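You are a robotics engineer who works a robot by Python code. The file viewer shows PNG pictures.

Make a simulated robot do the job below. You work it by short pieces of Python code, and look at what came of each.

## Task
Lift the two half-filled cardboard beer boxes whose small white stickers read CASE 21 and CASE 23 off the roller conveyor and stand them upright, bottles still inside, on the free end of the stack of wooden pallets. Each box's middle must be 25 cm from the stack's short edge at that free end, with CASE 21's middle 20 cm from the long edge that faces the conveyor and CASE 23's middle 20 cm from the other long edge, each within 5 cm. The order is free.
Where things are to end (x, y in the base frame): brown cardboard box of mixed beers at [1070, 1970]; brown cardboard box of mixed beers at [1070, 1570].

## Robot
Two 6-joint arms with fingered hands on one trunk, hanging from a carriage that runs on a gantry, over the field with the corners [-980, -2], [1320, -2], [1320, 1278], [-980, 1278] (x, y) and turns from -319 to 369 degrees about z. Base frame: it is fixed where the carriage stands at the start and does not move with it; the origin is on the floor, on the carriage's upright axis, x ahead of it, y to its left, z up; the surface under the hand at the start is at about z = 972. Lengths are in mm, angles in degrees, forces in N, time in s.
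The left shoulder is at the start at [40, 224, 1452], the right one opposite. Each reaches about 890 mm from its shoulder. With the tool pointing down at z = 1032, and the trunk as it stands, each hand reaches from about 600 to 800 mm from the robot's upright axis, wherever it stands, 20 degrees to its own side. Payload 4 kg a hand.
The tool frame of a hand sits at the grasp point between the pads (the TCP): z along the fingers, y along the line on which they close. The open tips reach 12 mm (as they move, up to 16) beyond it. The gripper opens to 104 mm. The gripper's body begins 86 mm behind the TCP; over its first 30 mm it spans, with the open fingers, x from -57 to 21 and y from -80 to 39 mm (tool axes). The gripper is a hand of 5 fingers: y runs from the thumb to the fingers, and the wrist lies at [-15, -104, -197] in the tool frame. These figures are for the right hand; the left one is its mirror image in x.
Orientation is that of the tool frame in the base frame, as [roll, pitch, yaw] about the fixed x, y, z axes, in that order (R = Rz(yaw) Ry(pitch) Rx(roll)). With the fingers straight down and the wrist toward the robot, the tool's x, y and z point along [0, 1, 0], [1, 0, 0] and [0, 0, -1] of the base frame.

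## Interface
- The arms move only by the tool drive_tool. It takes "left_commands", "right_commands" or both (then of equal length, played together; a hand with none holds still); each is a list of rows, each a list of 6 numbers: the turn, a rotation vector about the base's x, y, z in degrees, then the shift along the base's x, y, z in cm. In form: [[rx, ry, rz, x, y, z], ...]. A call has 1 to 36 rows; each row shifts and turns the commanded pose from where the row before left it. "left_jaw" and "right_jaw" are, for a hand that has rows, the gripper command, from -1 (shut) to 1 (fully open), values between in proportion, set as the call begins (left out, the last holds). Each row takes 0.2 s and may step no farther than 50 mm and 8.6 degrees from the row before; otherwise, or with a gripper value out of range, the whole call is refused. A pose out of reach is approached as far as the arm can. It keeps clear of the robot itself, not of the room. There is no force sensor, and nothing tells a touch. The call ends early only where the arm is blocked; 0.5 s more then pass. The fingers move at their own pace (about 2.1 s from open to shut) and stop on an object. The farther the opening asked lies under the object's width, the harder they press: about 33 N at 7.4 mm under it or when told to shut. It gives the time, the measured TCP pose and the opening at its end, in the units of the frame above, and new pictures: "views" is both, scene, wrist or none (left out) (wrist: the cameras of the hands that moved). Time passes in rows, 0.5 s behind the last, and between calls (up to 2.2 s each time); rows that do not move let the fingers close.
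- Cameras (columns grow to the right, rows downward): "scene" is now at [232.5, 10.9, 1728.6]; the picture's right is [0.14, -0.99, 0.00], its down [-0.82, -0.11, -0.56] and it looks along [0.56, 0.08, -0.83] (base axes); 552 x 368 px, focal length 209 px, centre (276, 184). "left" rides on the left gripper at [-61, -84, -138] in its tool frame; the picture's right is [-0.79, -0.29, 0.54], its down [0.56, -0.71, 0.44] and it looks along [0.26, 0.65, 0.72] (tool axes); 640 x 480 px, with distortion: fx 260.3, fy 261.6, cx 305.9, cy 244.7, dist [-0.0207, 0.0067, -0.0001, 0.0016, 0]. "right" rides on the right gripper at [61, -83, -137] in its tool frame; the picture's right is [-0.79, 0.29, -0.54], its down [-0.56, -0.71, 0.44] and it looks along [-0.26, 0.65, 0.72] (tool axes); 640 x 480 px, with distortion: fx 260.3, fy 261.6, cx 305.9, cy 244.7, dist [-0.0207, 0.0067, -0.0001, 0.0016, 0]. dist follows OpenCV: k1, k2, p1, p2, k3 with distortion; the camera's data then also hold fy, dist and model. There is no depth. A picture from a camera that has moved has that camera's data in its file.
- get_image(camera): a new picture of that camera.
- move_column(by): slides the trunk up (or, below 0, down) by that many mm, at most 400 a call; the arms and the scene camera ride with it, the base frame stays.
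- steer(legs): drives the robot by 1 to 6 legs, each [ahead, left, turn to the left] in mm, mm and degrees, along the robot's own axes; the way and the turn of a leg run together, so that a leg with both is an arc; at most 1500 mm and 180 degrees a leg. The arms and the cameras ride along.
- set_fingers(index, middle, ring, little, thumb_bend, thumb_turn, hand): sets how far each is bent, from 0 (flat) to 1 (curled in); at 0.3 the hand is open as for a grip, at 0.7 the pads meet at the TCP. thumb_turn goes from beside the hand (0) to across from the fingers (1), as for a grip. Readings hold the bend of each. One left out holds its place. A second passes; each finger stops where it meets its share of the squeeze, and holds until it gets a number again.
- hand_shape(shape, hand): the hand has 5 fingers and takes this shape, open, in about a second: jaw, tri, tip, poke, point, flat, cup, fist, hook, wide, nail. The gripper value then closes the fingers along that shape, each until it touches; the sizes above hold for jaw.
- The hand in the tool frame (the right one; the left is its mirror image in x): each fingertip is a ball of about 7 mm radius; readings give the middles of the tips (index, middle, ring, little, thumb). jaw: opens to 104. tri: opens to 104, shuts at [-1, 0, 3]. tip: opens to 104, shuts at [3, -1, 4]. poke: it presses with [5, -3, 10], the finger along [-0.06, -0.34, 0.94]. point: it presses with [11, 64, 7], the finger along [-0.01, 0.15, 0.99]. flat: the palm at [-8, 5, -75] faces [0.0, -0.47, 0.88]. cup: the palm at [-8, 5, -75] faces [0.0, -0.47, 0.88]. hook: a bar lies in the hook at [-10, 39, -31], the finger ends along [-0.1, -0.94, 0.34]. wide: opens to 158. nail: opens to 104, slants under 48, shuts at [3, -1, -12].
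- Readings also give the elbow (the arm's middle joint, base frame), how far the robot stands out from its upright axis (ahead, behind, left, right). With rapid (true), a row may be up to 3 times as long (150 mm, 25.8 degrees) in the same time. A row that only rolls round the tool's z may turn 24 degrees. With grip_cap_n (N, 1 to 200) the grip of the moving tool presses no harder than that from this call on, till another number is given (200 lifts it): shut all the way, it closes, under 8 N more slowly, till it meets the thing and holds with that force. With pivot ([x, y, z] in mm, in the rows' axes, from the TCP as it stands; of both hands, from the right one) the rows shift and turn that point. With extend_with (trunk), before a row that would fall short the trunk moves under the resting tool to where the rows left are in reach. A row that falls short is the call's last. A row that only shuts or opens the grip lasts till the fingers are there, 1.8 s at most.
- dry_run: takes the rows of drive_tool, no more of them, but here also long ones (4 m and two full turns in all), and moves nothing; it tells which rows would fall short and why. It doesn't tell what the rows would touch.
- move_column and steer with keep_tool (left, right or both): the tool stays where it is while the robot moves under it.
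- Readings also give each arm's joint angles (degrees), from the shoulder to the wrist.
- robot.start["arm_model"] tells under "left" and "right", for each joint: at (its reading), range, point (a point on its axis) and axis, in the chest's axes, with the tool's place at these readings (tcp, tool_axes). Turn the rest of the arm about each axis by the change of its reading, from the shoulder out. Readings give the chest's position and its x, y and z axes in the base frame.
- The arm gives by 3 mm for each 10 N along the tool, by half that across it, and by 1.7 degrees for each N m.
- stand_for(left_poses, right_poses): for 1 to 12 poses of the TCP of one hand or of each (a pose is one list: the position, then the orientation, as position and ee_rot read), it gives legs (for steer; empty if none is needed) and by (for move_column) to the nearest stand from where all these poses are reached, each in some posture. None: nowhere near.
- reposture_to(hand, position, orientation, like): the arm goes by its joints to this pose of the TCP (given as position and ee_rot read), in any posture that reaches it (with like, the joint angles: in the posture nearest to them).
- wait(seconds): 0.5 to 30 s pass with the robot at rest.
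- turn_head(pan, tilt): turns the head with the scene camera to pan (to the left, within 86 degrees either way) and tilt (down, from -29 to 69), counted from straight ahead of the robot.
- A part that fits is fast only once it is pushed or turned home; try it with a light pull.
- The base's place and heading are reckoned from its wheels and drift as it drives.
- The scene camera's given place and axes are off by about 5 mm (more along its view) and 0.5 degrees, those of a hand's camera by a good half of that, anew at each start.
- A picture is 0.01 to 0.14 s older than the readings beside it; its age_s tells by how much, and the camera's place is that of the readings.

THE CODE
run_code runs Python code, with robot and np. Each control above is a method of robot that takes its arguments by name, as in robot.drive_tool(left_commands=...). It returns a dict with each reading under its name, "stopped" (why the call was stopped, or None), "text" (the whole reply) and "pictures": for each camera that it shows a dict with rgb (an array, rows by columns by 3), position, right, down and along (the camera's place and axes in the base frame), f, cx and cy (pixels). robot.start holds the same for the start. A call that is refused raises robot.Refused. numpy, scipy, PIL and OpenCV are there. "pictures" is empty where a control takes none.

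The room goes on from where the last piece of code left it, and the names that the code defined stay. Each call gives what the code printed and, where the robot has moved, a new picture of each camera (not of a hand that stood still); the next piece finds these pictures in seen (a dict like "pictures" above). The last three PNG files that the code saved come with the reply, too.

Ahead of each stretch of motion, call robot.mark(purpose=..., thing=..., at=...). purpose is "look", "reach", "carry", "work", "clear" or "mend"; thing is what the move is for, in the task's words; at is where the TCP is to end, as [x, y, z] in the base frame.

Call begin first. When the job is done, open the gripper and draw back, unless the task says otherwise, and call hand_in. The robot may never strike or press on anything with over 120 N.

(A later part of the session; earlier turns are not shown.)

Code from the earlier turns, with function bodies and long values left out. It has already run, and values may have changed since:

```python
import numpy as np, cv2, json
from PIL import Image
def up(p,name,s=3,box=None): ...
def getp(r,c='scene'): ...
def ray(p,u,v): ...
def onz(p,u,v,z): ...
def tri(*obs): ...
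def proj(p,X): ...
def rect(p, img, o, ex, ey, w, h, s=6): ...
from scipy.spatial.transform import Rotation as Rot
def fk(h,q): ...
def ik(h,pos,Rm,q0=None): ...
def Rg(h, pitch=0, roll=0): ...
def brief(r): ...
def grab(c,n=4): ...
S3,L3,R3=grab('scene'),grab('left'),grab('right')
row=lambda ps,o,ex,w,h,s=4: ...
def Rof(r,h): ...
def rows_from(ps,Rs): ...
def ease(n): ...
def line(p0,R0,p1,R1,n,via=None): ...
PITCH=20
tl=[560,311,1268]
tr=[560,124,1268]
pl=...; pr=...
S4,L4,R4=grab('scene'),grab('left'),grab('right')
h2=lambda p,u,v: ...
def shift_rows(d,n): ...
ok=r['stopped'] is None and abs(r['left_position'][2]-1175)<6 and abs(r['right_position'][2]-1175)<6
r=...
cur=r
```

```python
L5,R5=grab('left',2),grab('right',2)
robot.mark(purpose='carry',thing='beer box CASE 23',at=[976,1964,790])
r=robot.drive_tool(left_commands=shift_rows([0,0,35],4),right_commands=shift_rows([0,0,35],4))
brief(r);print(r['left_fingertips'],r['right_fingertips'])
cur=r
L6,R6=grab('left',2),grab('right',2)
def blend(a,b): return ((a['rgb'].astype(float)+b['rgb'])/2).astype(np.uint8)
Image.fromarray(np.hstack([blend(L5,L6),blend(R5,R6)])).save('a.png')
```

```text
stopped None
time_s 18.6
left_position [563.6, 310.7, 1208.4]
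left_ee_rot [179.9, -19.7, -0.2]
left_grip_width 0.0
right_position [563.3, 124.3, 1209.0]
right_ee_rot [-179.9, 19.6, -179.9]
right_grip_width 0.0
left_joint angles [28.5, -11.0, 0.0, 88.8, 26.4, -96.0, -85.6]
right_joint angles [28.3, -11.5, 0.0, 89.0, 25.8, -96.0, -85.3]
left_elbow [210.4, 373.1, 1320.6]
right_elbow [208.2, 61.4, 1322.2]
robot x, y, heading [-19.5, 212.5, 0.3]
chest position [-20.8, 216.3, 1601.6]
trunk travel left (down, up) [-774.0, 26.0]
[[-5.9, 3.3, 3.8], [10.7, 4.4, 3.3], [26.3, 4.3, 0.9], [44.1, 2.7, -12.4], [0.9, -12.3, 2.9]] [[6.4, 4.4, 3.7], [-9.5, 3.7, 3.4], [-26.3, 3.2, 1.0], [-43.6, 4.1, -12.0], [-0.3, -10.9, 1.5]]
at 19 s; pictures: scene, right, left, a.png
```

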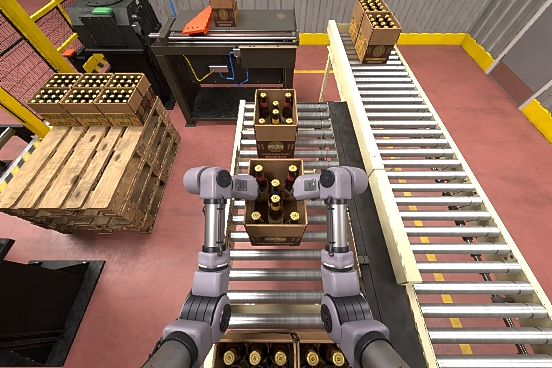

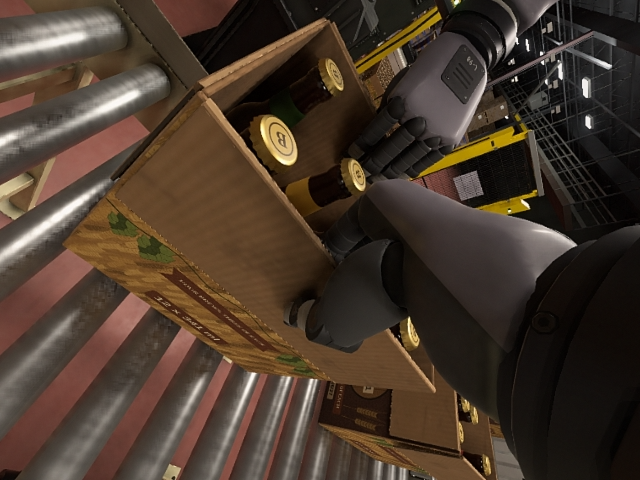

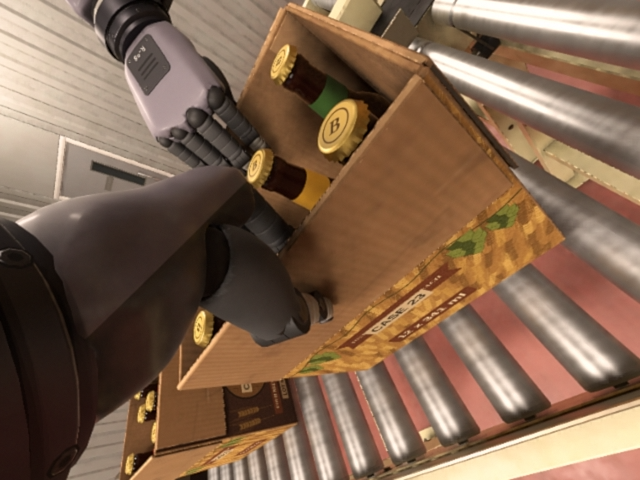

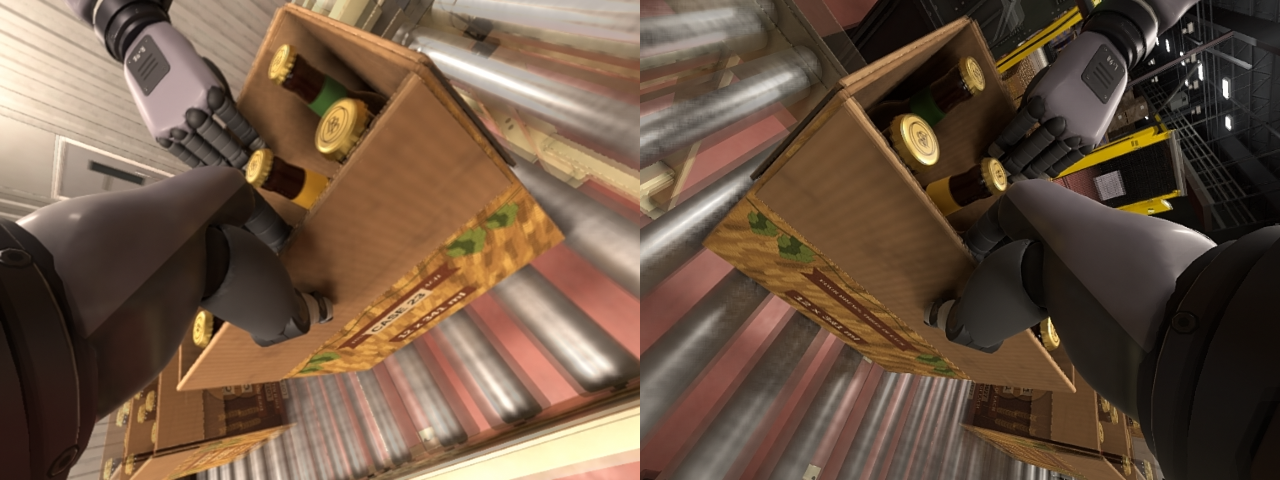

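```python
def R2(a): a=np.radians(a);return np.array([[np.cos(a),-np.sin(a)],[np.sin(a),np.cos(a)]])
def leg_to(s,e):
    d=R2(-s[2])@(np.array(e[:2])-s[:2]);th=e[2]-s[2]
    k=1 if abs(th)<1e-6 else np.radians(th/2)/np.sin(np.radians(th/2))
    v=k*R2(-th/2)@d
    return [float(v[0]),float(v[1]),float(th)]
def sim(s,legs,n=30):
    s=np.array(s,float);out=[s.copy()]
    for a,l,t in legs:
        for i in range(n):
            s[:2]+=R2(s[2]+t/n/2)@np.array([a,l])/n;s[2]+=t/n;out.append(s.copy())
    return np.array(out)
def clear(path,dx,rect_):
    c=[]
    pts=np.array([[x,y] for x in np.linspace(dx-133,dx+133,12) for y in (-100,100)]+[[x,y] for x in (dx-133,dx+133) for y in np.linspace(-100,100,9)])
    for s in path:
        w=pts@R2(s[2]).T+s[:2]
        d=np.hypot(np.maximum(0,np.maximum(rect_[0]-w[:,0],w[:,0]-rect_[1])),np.maximum(0,np.maximum(rect_[2]-w[:,1],w[:,1]-rect_[3])))
        c.append(d.min())
    return min(c)
s0=np.array(cur['robot x, y, heading'])
for mid in ([380,714,45],[300,714,45],[250,700,45],[200,650,40]):
    legs=[leg_to(s0,mid),leg_to(np.array(mid,float),[1070,1268,90])]
    pa=sim(s0,legs);print(mid,np.round(legs),pa[-1],clear(pa,590,(910,1172,115,318)),clear(pa,590,(-150,650,1550,2300)))
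S5=seen['scene']
up(S5,'s.png',5,(0,60,200,260))
print(robot.stand_for(left_poses=[[976,1964,790]+list(Rot.from_matrix(Rot.from_euler('z',90,degrees=True).as_matrix()@Rg('left',20)).as_euler('xyz',degrees=True))])['text'])
```

```text
[380, 714, 45] [[ 576.  317.   45.]
 [ 796. -437.   45.]] [1070. 1268.   90.] 75.94107128912802 260.0200089839696
[300, 714, 45] [[ 501.  349.   45.]
 [ 828. -512.   45.]] [1070. 1268.   90.] 95.02685254858599 219.6840350930562
[250, 700, 45] [[ 448.  355.   45.]
 [ 861. -554.   45.]] [1070. 1268.   90.] 107.17939596140258 198.12199252229695
[200, 650, 40] [[ 364.  342.   40.]
 [ 958. -544.   50.]] [1070. 1268.   90.] 117.72126773943629 238.69559743664706
legs: [[599.9, 1058.3, 0.0]]
by: -400.0
at 19 s; pictures: scene, s.png
```

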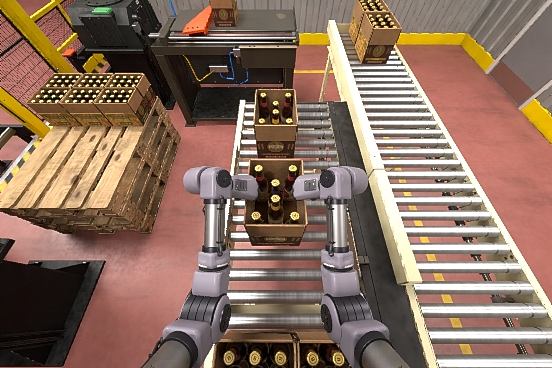

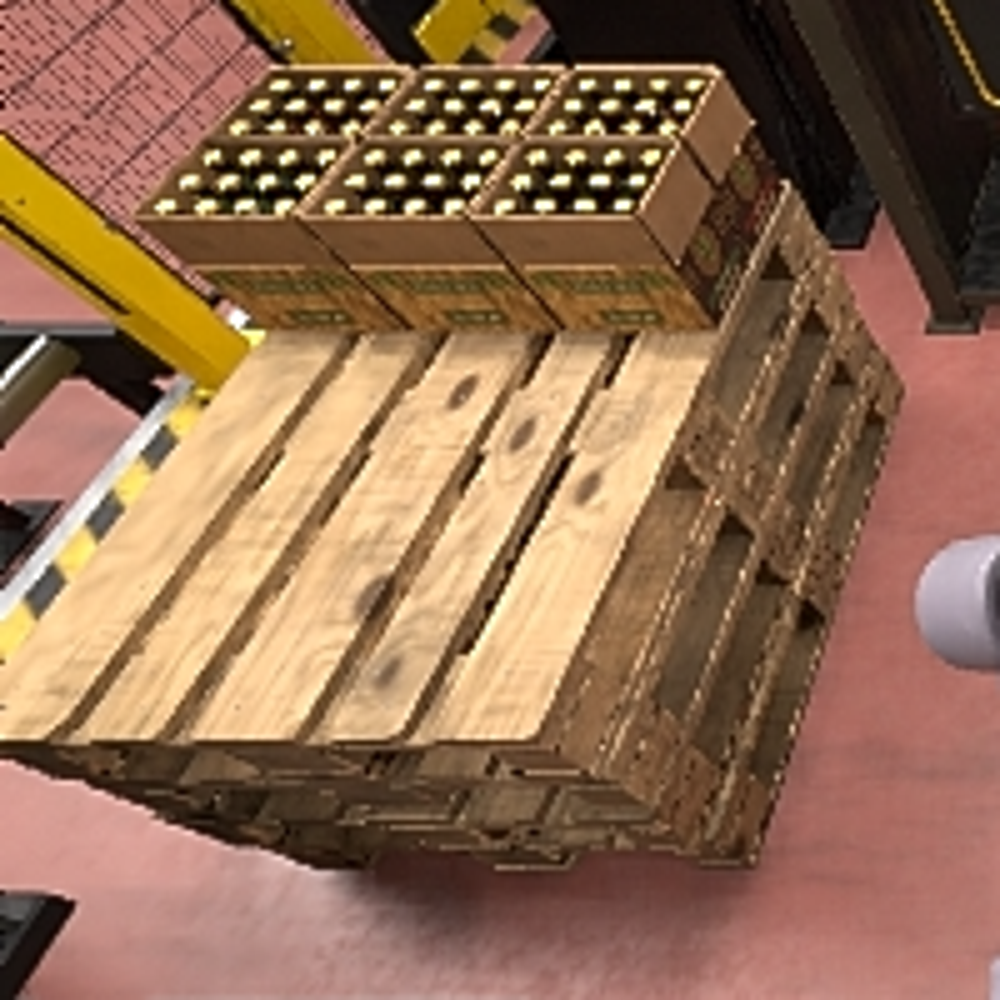

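```python
r=robot.drive_tool(left_commands=shift_rows([0,0,100],6),right_commands=shift_rows([0,0,100],6))
brief(r)
assert r['stopped'] is None and r['left_position'][2]>1295 and r['right_position'][2]>1295
L7=grab('left',1)
def slip(a,b,box):
    g=lambda p:cv2.cvtColor(p['rgb'],cv2.COLOR_RGB2GRAY).astype(np.float32)
    t=g(a)[box[1]:box[3],box[0]:box[2]];m=cv2.matchTemplate(g(b),t,cv2.TM_CCOEFF_NORMED)
    _,mx,_,loc=cv2.minMaxLoc(m);return loc[0]-box[0],loc[1]-box[1],round(mx,2)
sl=slip(L6,L7,(380,285,440,335));print('slip',sl)
assert abs(sl[0])+abs(sl[1])<6
s0=np.array(r['robot x, y, heading'])
mid=[250,700,45]
r=robot.steer(legs=[leg_to(s0,mid)]);print(r['stopped'],r['robot x, y, heading'],r['time_s'])
Sm=r['pictures']['scene']
s1=np.array(r['robot x, y, heading'])
if r['stopped'] is None and np.linalg.norm(s1[:2]-mid[:2])<40:
    r=robot.steer(legs=[leg_to(s1,[1070,1268,90])])
brief(r);cur=r
S6,L8,R8=grab('scene'),grab('left'),grab('right')
print('slip',slip(L6,L8,(380,285,440,335)))
up(Sm,'m.png',3);up(S6,'s.png',3)
```

```text
stopped None
time_s 20.3
left_position [561.0, 310.6, 1306.9]
left_ee_rot [179.9, -19.8, -0.2]
left_grip_width 0.0
right_position [563.9, 122.5, 1309.1]
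right_ee_rot [-179.9, 19.7, -180.0]
right_grip_width 0.0
left_joint angles [35.0, -12.7, 0.0, 97.6, 26.5, -109.0, -77.5]
right_joint angles [35.3, -12.6, 0.0, 97.3, 26.2, -108.8, -77.3]
left_elbow [237.2, 362.8, 1342.6]
right_elbow [240.6, 66.7, 1346.6]
robot x, y, heading [-19.6, 212.5, 0.3]
chest position [-21.0, 216.3, 1601.5]
trunk travel left (down, up) [-774.0, 26.0]
slip (0, -1, 0.94)
None [241.8, 699.7, 46.1] 23.9
stopped None
time_s 29.3
left_position [984.5, 1840.8, 1308.8]
left_ee_rot [179.9, -19.7, 89.2]
left_grip_width 0.0
right_position [1172.6, 1841.6, 1309.3]
right_ee_rot [-180.0, 19.9, -90.5]
right_grip_width 0.0
left_joint angles [35.0, -12.7, 0.0, 97.6, 26.5, -109.0, -77.5]
right_joint angles [35.2, -12.6, 0.0, 97.4, 26.2, -108.8, -77.3]
left_elbow [927.0, 1518.9, 1341.2]
right_elbow [1220.5, 1518.1, 1345.1]
robot x, y, heading [1071.8, 1259.4, 89.3]
chest position [1071.6, 1256.4, 1601.1]
trunk travel left (down, up) [-774.0, 26.0]
slip (1, -1, 0.58)
at 29 s; pictures: scene, right, left, m.png, s.png
```

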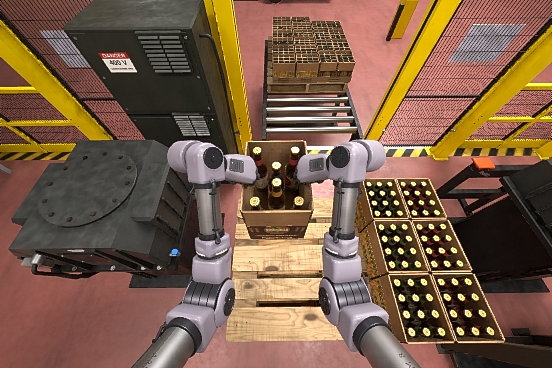

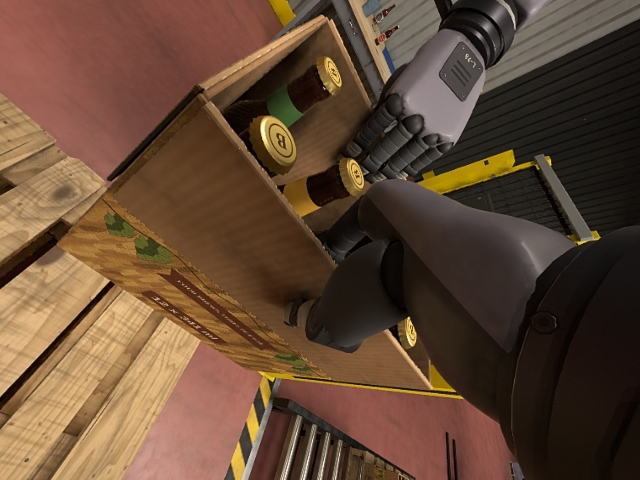

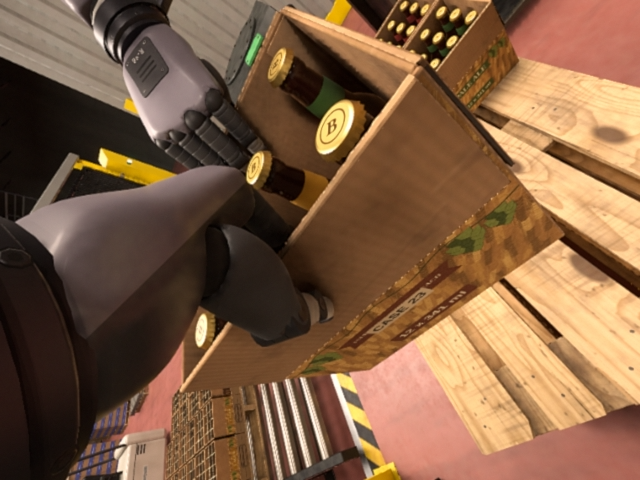

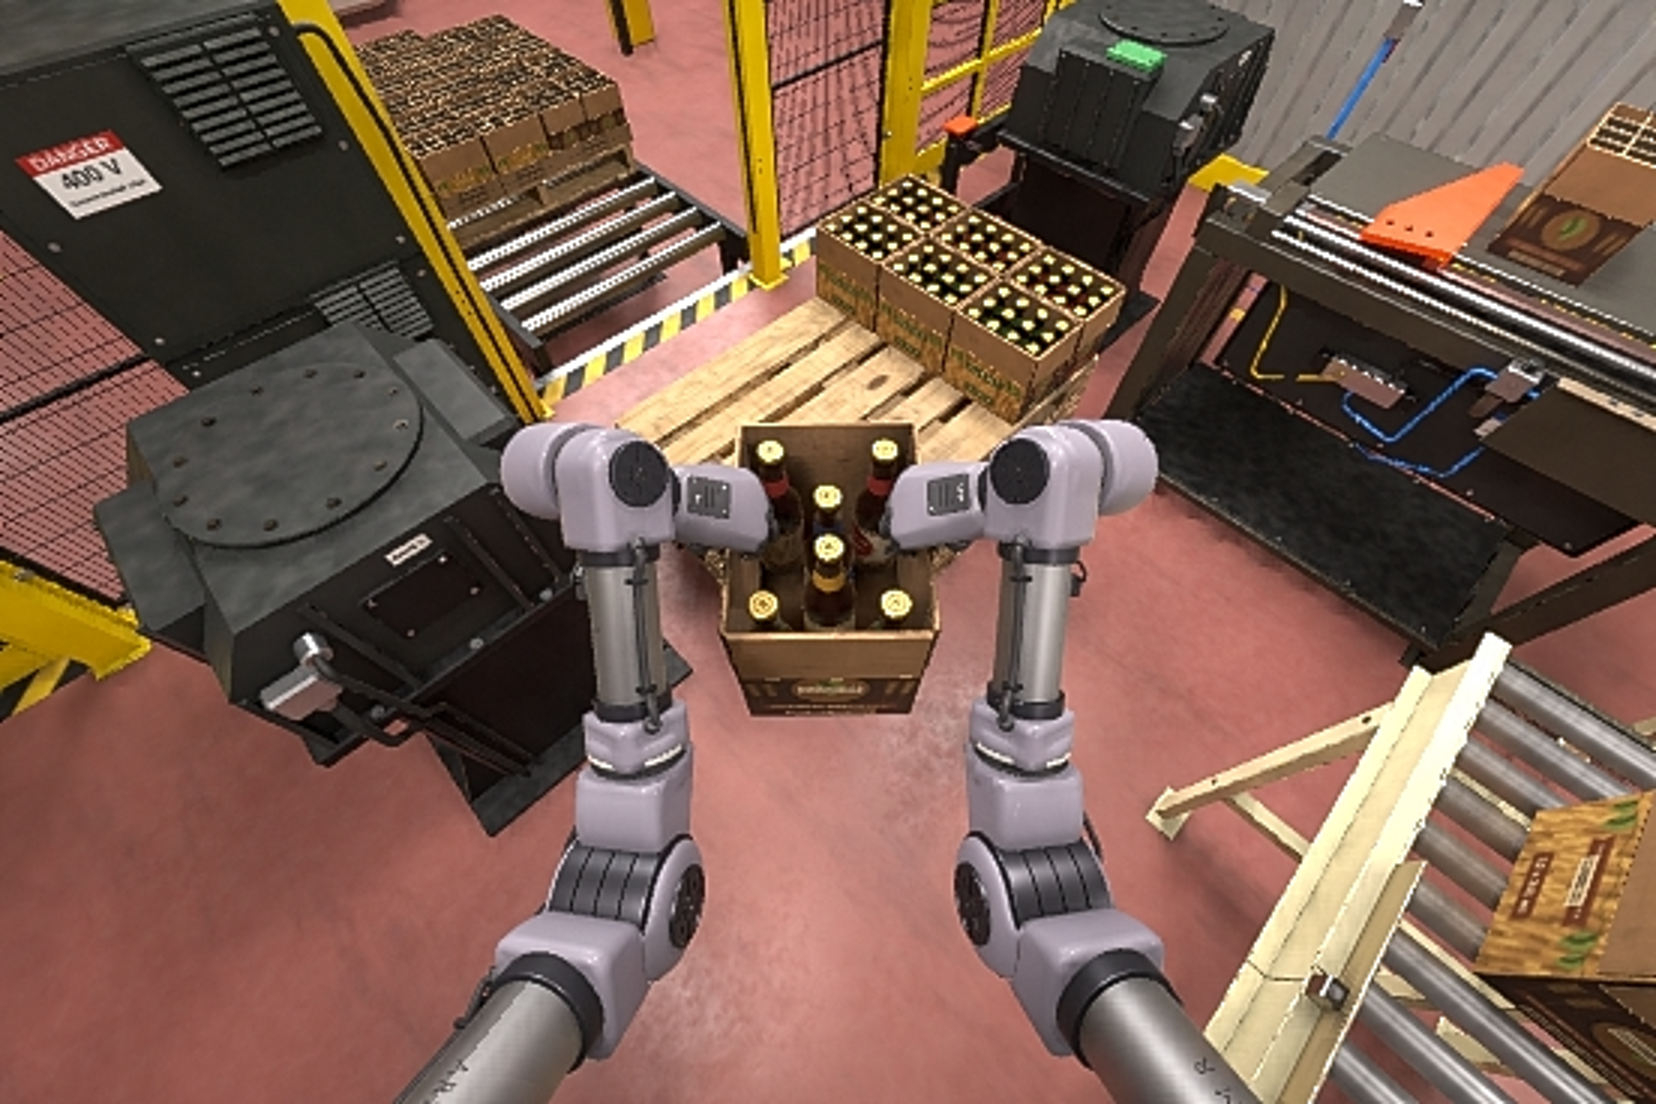

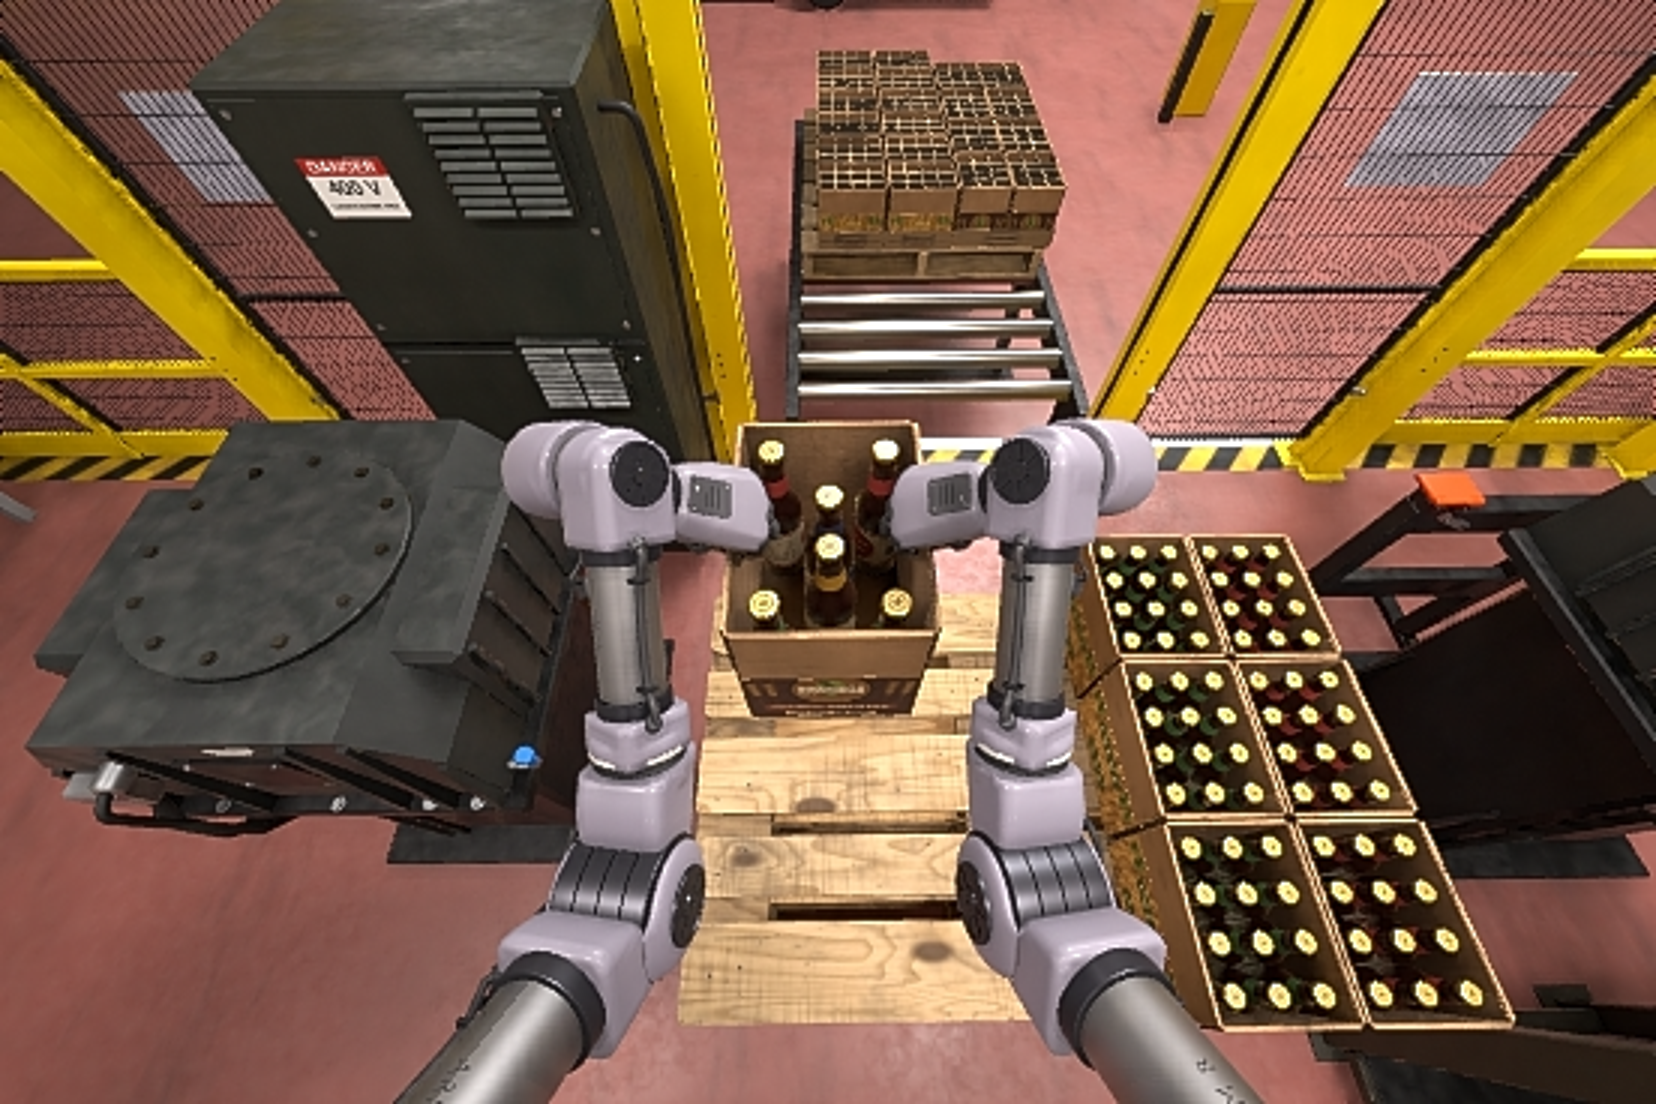

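```python
h3=lambda p,u,v:(p,u/3-.33,v/3-.33)
print('near-left corner',tri(h3(S6,678,1023),(S3,108,208)))
print('knot',tri(h3(S6,933,951),(L8,610,134),(R8,80,191),(S3,117.6,157.4)))
print('box corner',tri(h3(S6,1203,1028),(L8,519,59),(S3,143.2,126.2)))
for z in (570,580,590):
    print(z,'scene',[onz(*h3(S6,u,v),z)[:2].round() for u,v in [(678,1023),(1025,1020),(970,594),(712,635)]],'left',onz(L8,486,455,z)[:2].round(),onz(L8,606,414,z)[:2].round(),onz(L8,416,341,z)[:2].round(),onz(L8,640,87,z)[:2].round(),'right',onz(R8,142,480,z)[:2].round(),onz(R8,201,339,z)[:2].round(),onz(R8,0,94,z)[:2].round())
def top(p,z,x0=700,x1=1700,y0=1250,y1=2300):
    im=rect(p,p['rgb'],[x0,y1,z],[1,0,0],[0,-1,0],x1-x0,y1-y0,1).copy()
    cv2.rectangle(im,(820-x0,y1-2170),(2020-x0,y1-1370),(0,255,255),1)
    return im
Image.fromarray(np.hstack([top(S6,580),top(L8,580)])).save('a.png')
```

```text
near-left corner (array([ 824.1, 1373.6,  571.6]), [3.8, 3.8])
knot (array([1146.4, 1512.4,  746.9]), [92.3, 35.5, 231.1, 152.0])
box corner (array([1633.9, 1372.4,  591.1]), [47.8, 27.8, 27.6])
570 scene [array([ 821., 1376.]), array([1402., 1375.]), array([1412., 2182.]), array([ 814., 2082.])] left [ 824. 2151.] [ 824. 1879.] [1130. 2152.] [1302. 1353.] right [1381. 2223.] [1024. 2172.] [ 815. 1389.]
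580 scene [array([ 822., 1376.]), array([1399., 1376.]), array([1409., 2177.]), array([ 816., 2077.])] left [ 824. 2146.] [ 825. 1878.] [1127. 2147.] [1297. 1358.] right [1379. 2217.] [1026. 2167.] [ 821. 1393.]
590 scene [array([ 824., 1377.]), array([1397., 1376.]), array([1407., 2171.]), array([ 818., 2073.])] left [ 825. 2141.] [ 826. 1876.] [1124. 2142.] [1293. 1362.] right [1378. 2212.] [1029. 2162.] [ 826. 1397.]
at 29 s; pictures: a.png
```

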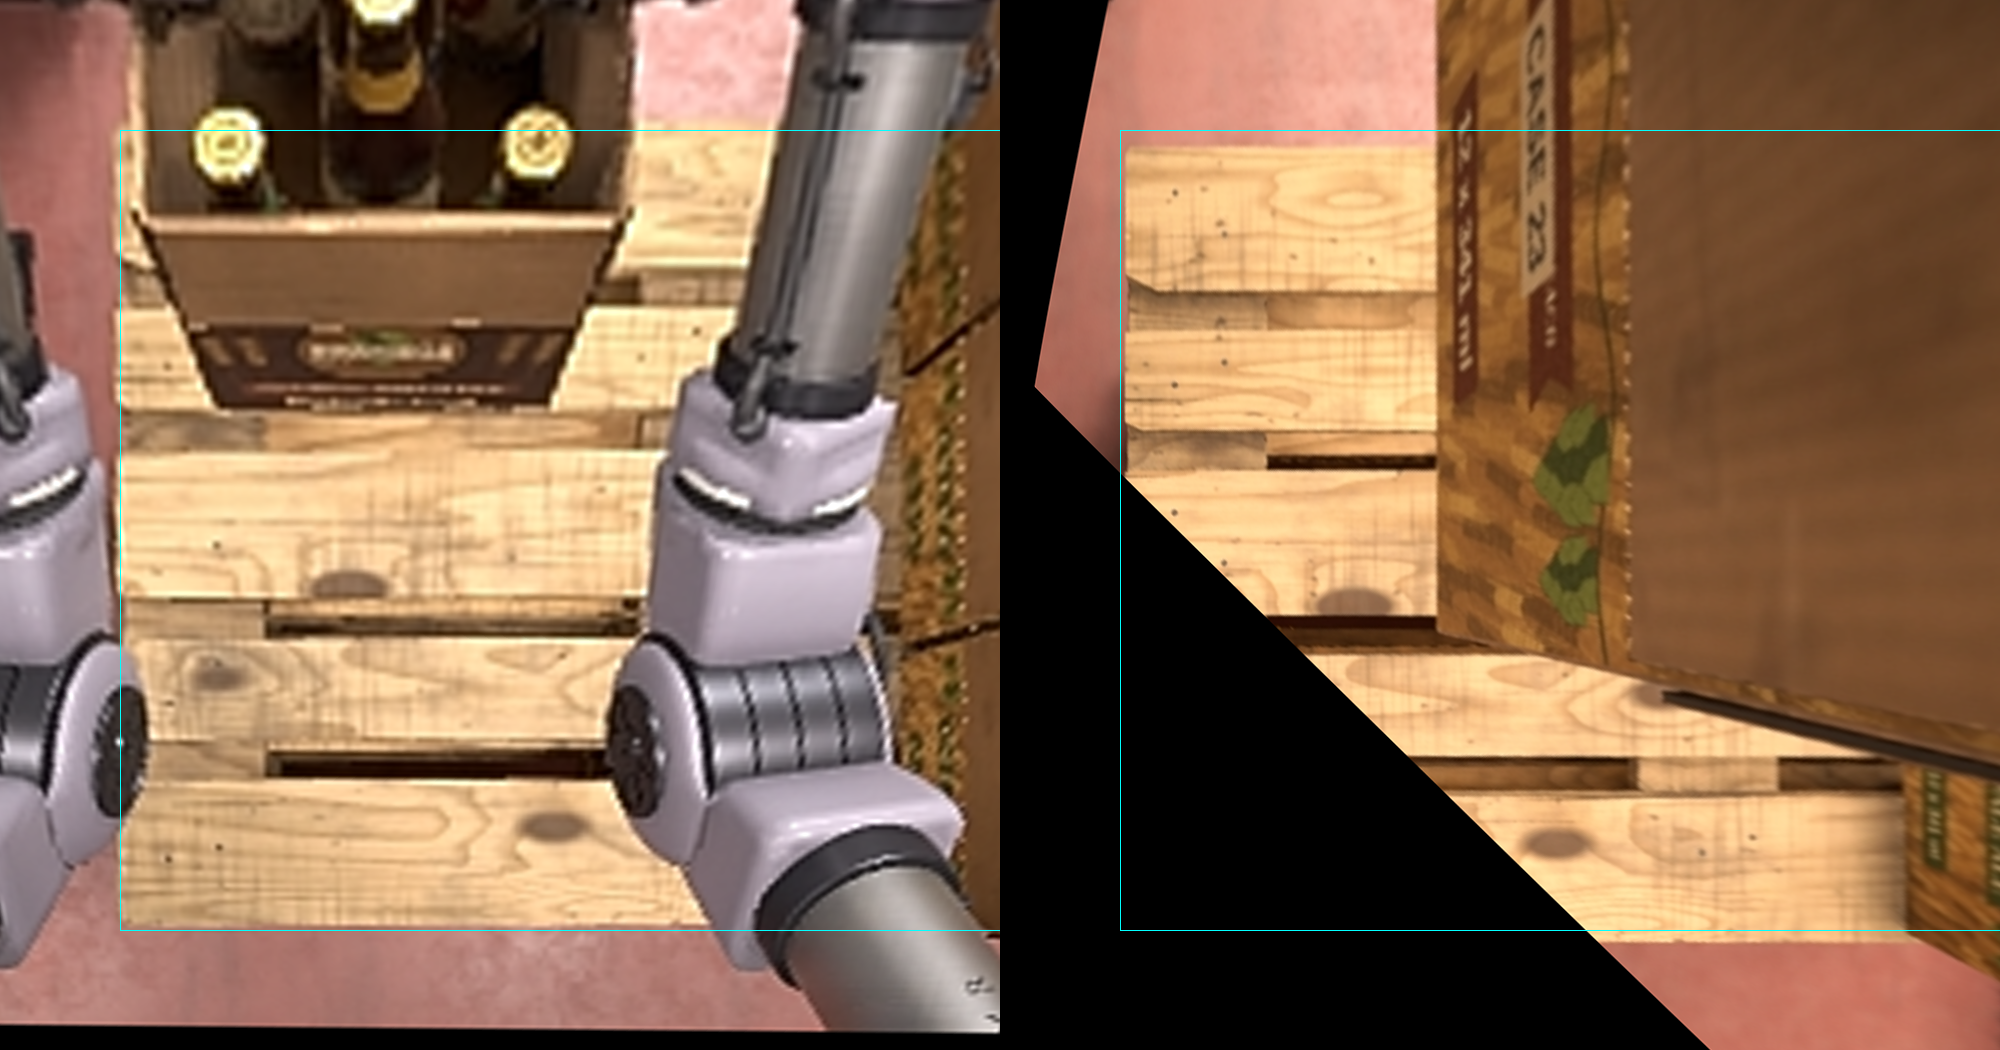

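```python
r=robot.move_column(by=-400)
brief(r);cur=r
L9,R9,S7=grab('left'),grab('right'),grab('scene')
mid=(np.array(r['left_position'])+r['right_position'])/2
goal=np.array([1070,1966,803.])
d=goal-mid;print(d)
I=np.eye(3)
ps,Rs=line([0,0,0],I,d,I,8,via=[d[0],d[1]*0.9,d[2]*0.25])
rows=rows_from(ps,Rs)
dr=robot.dry_run(left_commands=rows+[[0,0,0,0,0,-3.5]],right_commands=rows+[[0,0,0,0,0,-3.5]]);print(dr['text'])
if r['stopped'] is None and 'every row is in reach' in dr['text']:
    r=robot.drive_tool(left_commands=rows,right_commands=rows);brief(r);cur=r
L10,R10,S8=grab('left'),grab('right'),grab('scene')
up(L10,'a.png',2);up(R10,'b.png',2);up(S8,'s.png',3)
```

```text
stopped None
time_s 34.8
left_position [984.2, 1839.9, 908.6]
left_ee_rot [179.9, -19.8, 89.0]
left_grip_width 0.0
right_position [1170.3, 1840.0, 909.8]
right_ee_rot [179.9, 20.0, -90.6]
right_grip_width 0.0
left_joint angles [34.8, -12.7, 0.0, 97.6, 26.5, -108.9, -77.7]
right_joint angles [35.0, -12.6, 0.0, 97.5, 26.1, -108.7, -77.4]
left_elbow [925.5, 1517.0, 944.2]
right_elbow [1222.2, 1513.9, 946.6]
robot x, y, heading [1072.0, 1259.6, 89.3]
chest position [1072.3, 1257.2, 1202.9]
trunk travel left (down, up) [-374.0, 426.0]
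[  -7.2  126.  -106.2]
every row is in reach
left fingertips at the last pose, as now bent (base frame): [[979.0, 1962.0, 762.0], [981.0, 1977.0, 768.0], [980.0, 1991.0, 775.0], [980.0, 2004.0, 794.0], [965.0, 1968.0, 765.0]]
right fingertips at the last pose, as now bent (base frame): [[1160.0, 1962.0, 763.0], [1160.0, 1977.0, 769.0], [1160.0, 1991.0, 776.0], [1160.0, 2004.0, 795.0], [1176.0, 1967.0, 767.0]]
stopped None
time_s 37.6
left_position [975.2, 1965.2, 802.2]
left_ee_rot [179.9, -19.8, 89.0]
left_grip_width 0.0
right_position [1163.4, 1966.5, 802.6]
right_ee_rot [-180.0, 19.9, -90.5]
right_grip_width 0.0
left_joint angles [55.7, -6.2, 0.0, 39.1, 33.3, -75.4, -95.5]
right_joint angles [57.0, -7.8, 0.0, 36.4, 32.1, -73.2, -94.8]
left_elbow [890.0, 1600.4, 1033.9]
right_elbow [1250.4, 1598.2, 1041.5]
robot x, y, heading [1072.0, 1259.6, 89.3]
chest position [1072.3, 1256.9, 1202.9]
trunk travel left (down, up) [-374.0, 426.0]
at 38 s; pictures: scene, right, left, a.png, b.png, s.png
```

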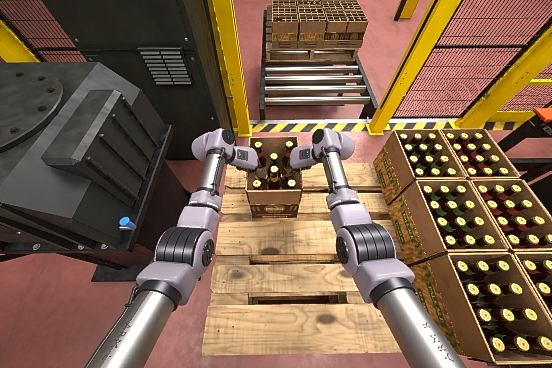

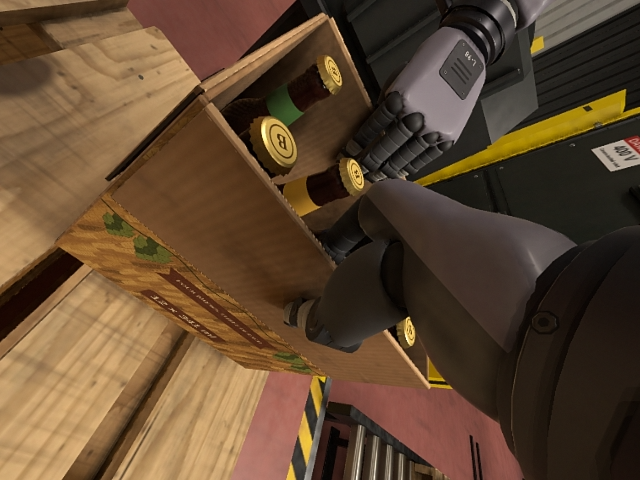

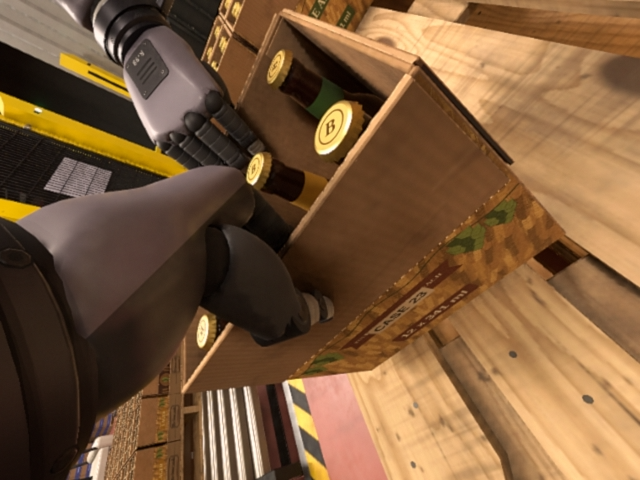

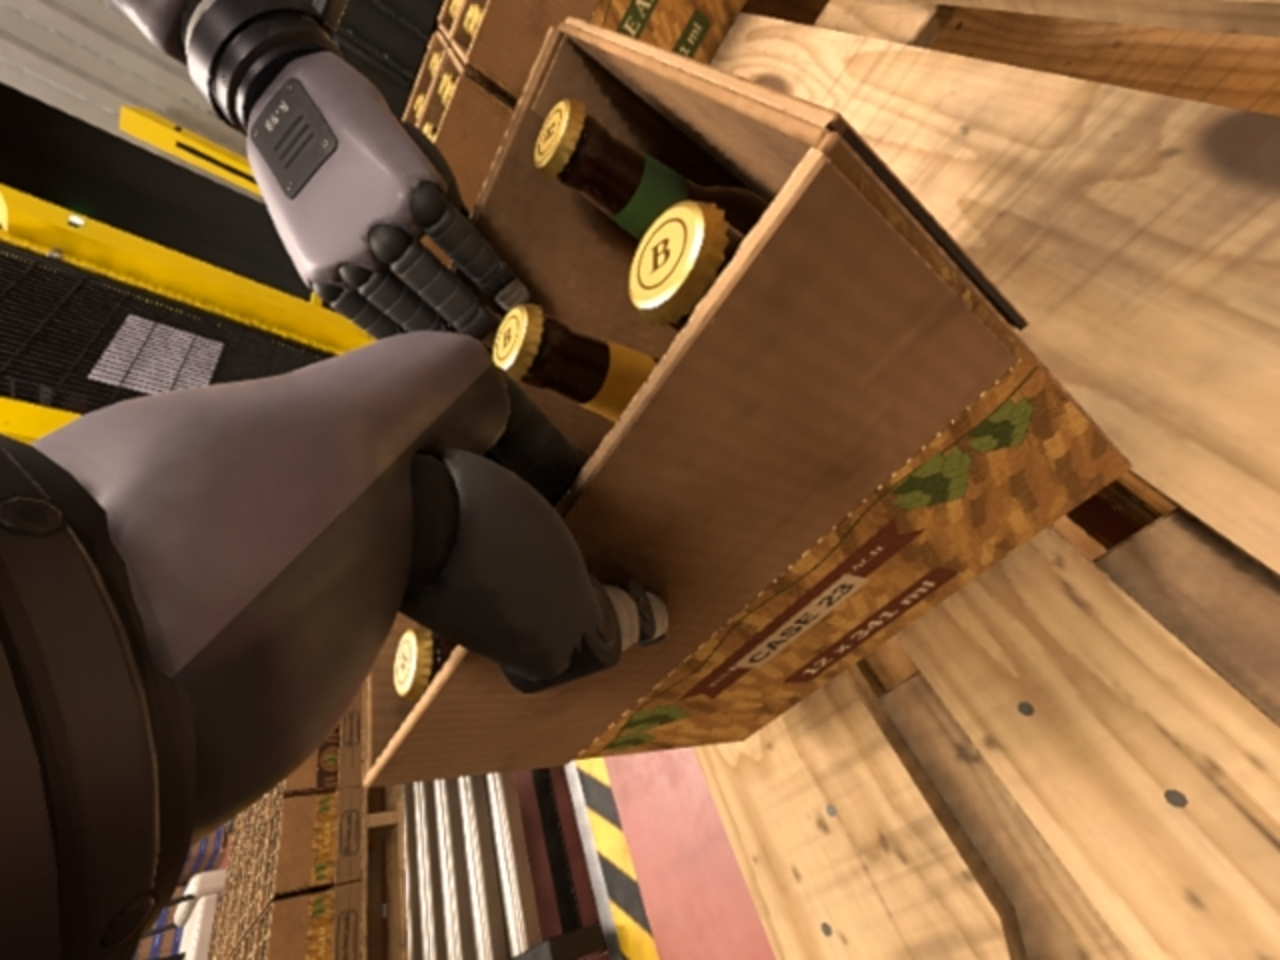

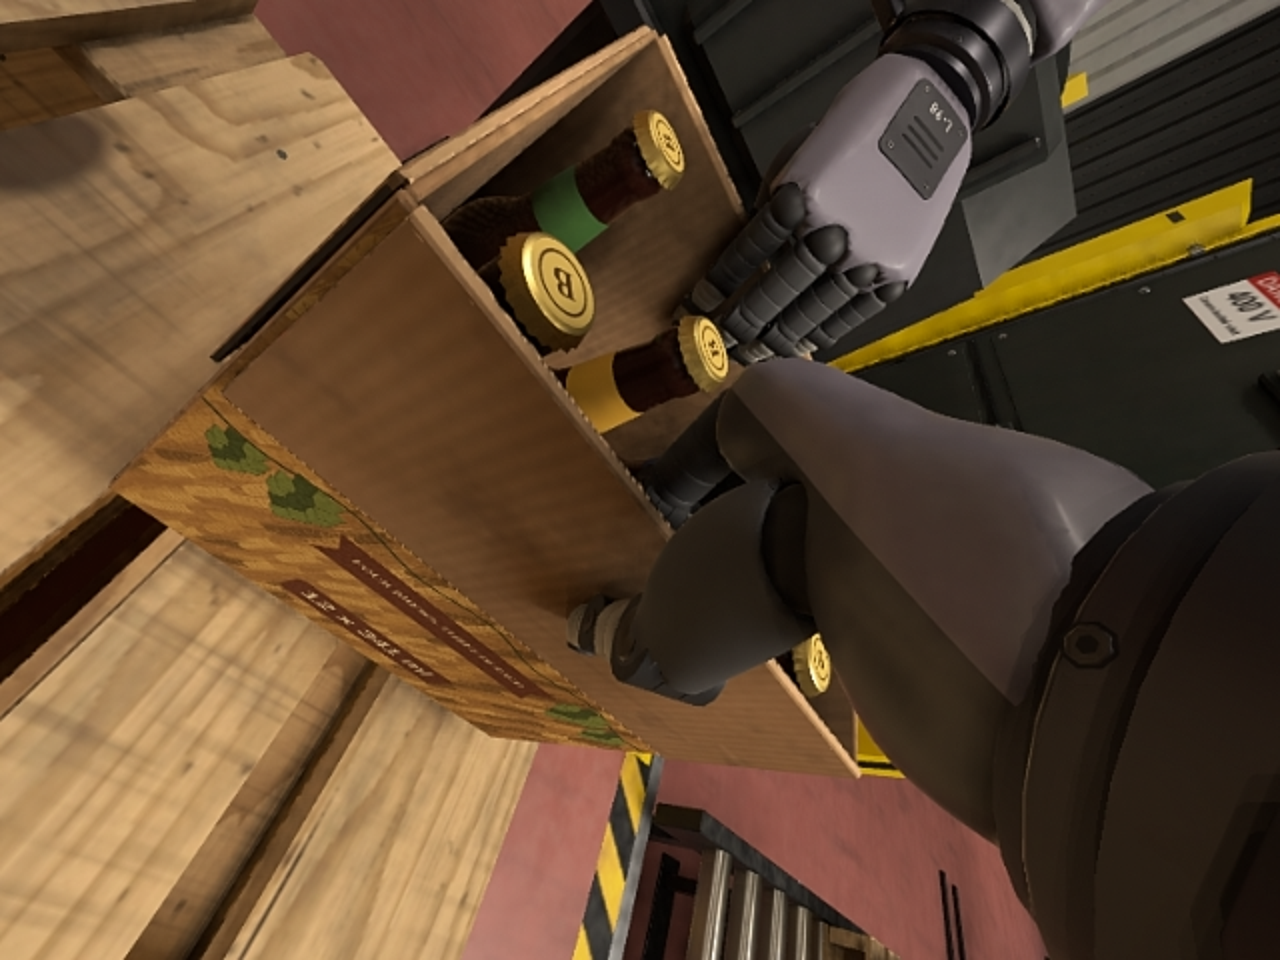

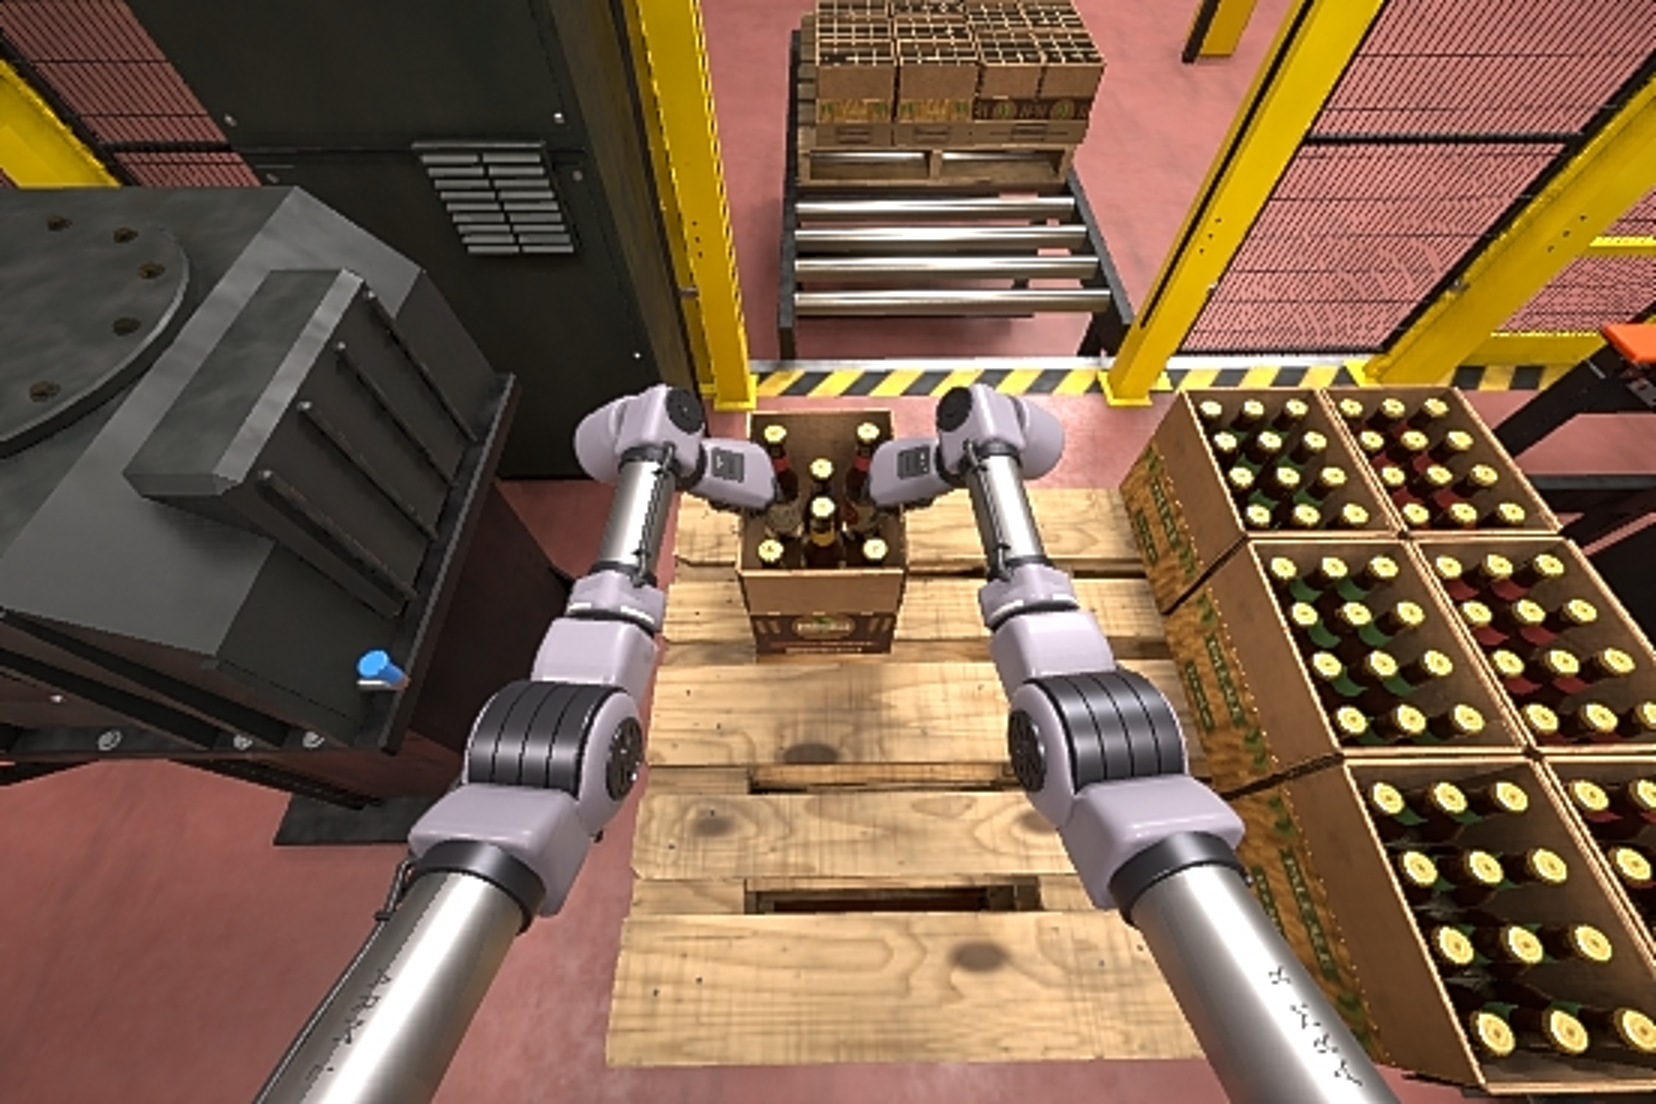

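```python
def darkspot(p,X,w=5):
    u,v=proj(p,X)[0];g=cv2.GaussianBlur(p['rgb'][:,:,0].astype(np.float32),(0,0),0.8)
    u0,v0=int(round(u)),int(round(v));s=g[v0-w:v0+w+1,u0-w:u0+w+1]
    if s.size==0: return None
    j,i=np.unravel_index(s.argmin(),s.shape);return (p,u0-w+i,v0-w+j)
for uv in [(1025,708),(1176,798),(831,810),(826,930)]:
    X=onz(*h2(L10,*uv),576);o=[h2(L10,*uv),darkspot(L8,X),darkspot(L9,X,7)]
    o=[a for a in o if a];print(X,[a[1:] for a in o],tri(*o))
print('far edge',onz(*h2(L10,697,748),576),onz(*h2(L10,775,958),576),onz(*h2(R10,540,745),576),onz(*h2(R10,465,958),576))
print('scene', [onz(*h3(S8,u,v),576) for u,v in [(606,1064),(1200,1057),(682,490),(1118,488)]])
def onx(p,u,v,x):
    o,d=ray(p,u,v); return o+d*(x-o[0])/d[0]
def ony(p,u,v,y):
    o,d=ray(p,u,v); return o+d*(y-o[1])/d[1]
print('box bottom corners at z600',onz(*h2(L10,1130,467),600),onz(*h2(L10,746,741),600),onz(*h2(R10,110,487),600),onz(*h2(R10,492,737),600))
print('at grasp z972',onz(L5,563,236,972),onz(R5,63,242,972))
```

```text
[ 924.4 1943.1  576. ] [(512.25, 353.75), (np.int64(533), np.int64(376)), (np.int64(460), np.int64(398))] (array([ 923.2, 1938.6,  584.3]), [2.4, 2.4, 0.9])
[ 874.1 1919.9  576. ] [(587.75, 398.75), (np.int64(563), np.int64(395)), (np.int64(501), np.int64(433))] (array([ 873.9, 1916.4,  584.3]), [2.2, 2.4, 0.9])
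[ 924.6 2071.7  576. ] [(415.25, 404.75), (np.int64(485), np.int64(398)), (np.int64(396), np.int64(429))] (array([ 923. , 2060.3,  592. ]), [1.2, 1.2, 1.3])
[ 874.4 2113.4  576. ] [(412.75, 464.75), (np.int64(485), np.int64(426)), (np.int64(394), np.int64(473))] (array([ 874.4, 2102.8,  588.6]), [1.2, 0.5, 1.4])
far edge [ 999.3 2154.7  576. ] [ 870.6 2159.2  576. ] [1140.1 2169.6  576. ] [1273.7 2171.1  576. ]
scene [array([ 822.6, 1373.5,  576. ]), array([1491.7, 1374. ,  576. ]), array([ 814.8, 2182.6,  576. ]), array([1602.3, 2180.5,  576. ])]
box bottom corners at z600 [ 980.9 1835.1  600. ] [ 977.2 2090.9  600. ] [1160.5 1848.   600. ] [1160.8 2103.1  600. ]
at grasp z972 [437.2 308.  972. ] [446.4 127.3 972. ]
at 38 s; pictures: none, as the robot has not moved
```

```python
rows=[[0,0,0,0,0,z] for z in (-.6,-.6,-.5,-.4,-.3,-.2)]
r=robot.drive_tool(left_commands=rows,right_commands=rows);brief(r);cur=r
L11,R11=grab('left'),grab('right')
print(r['left_fingertips'],r['right_fingertips'])
print(slip(L10,L11,(380,285,440,335)),slip(R10,R11,(100,205,175,265)))
Image.fromarray(np.hstack([blend(L10,L11),blend(R10,R11)])).save('a.png')
```

```text
stopped None
time_s 39.6
left_position [976.8, 1964.5, 778.5]
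left_ee_rot [-180.0, -19.5, 88.9]
left_grip_width 0.0
right_position [1164.9, 1965.6, 777.4]
right_ee_rot [180.0, 19.7, -90.6]
right_grip_width 0.0
left_joint angles [59.3, -5.8, 0.0, 26.7, 35.5, -68.4, -100.9]
right_joint angles [61.2, -7.4, 0.0, 22.7, 34.8, -65.4, -100.4]
left_elbow [887.5, 1610.4, 1060.1]
right_elbow [1253.2, 1612.1, 1067.4]
robot x, y, heading [1072.0, 1259.6, 89.3]
chest position [1072.5, 1256.9, 1208.4]
trunk travel left (down, up) [-374.0, 426.0]
[[-5.9, 3.3, 3.8], [10.7, 4.4, 3.3], [25.8, 2.4, 0.2], [44.1, 2.7, -12.4], [-0.5, -10.5, 3.0]] [[6.4, 4.4, 3.7], [-10.0, 5.2, 2.8], [-25.6, 5.0, 0.7], [-44.0, 5.3, -12.3], [-0.3, -10.9, 1.5]]
(0, 0, 0.94) (0, -1, 0.96)
at 40 s; pictures: scene, right, left, a.png
```

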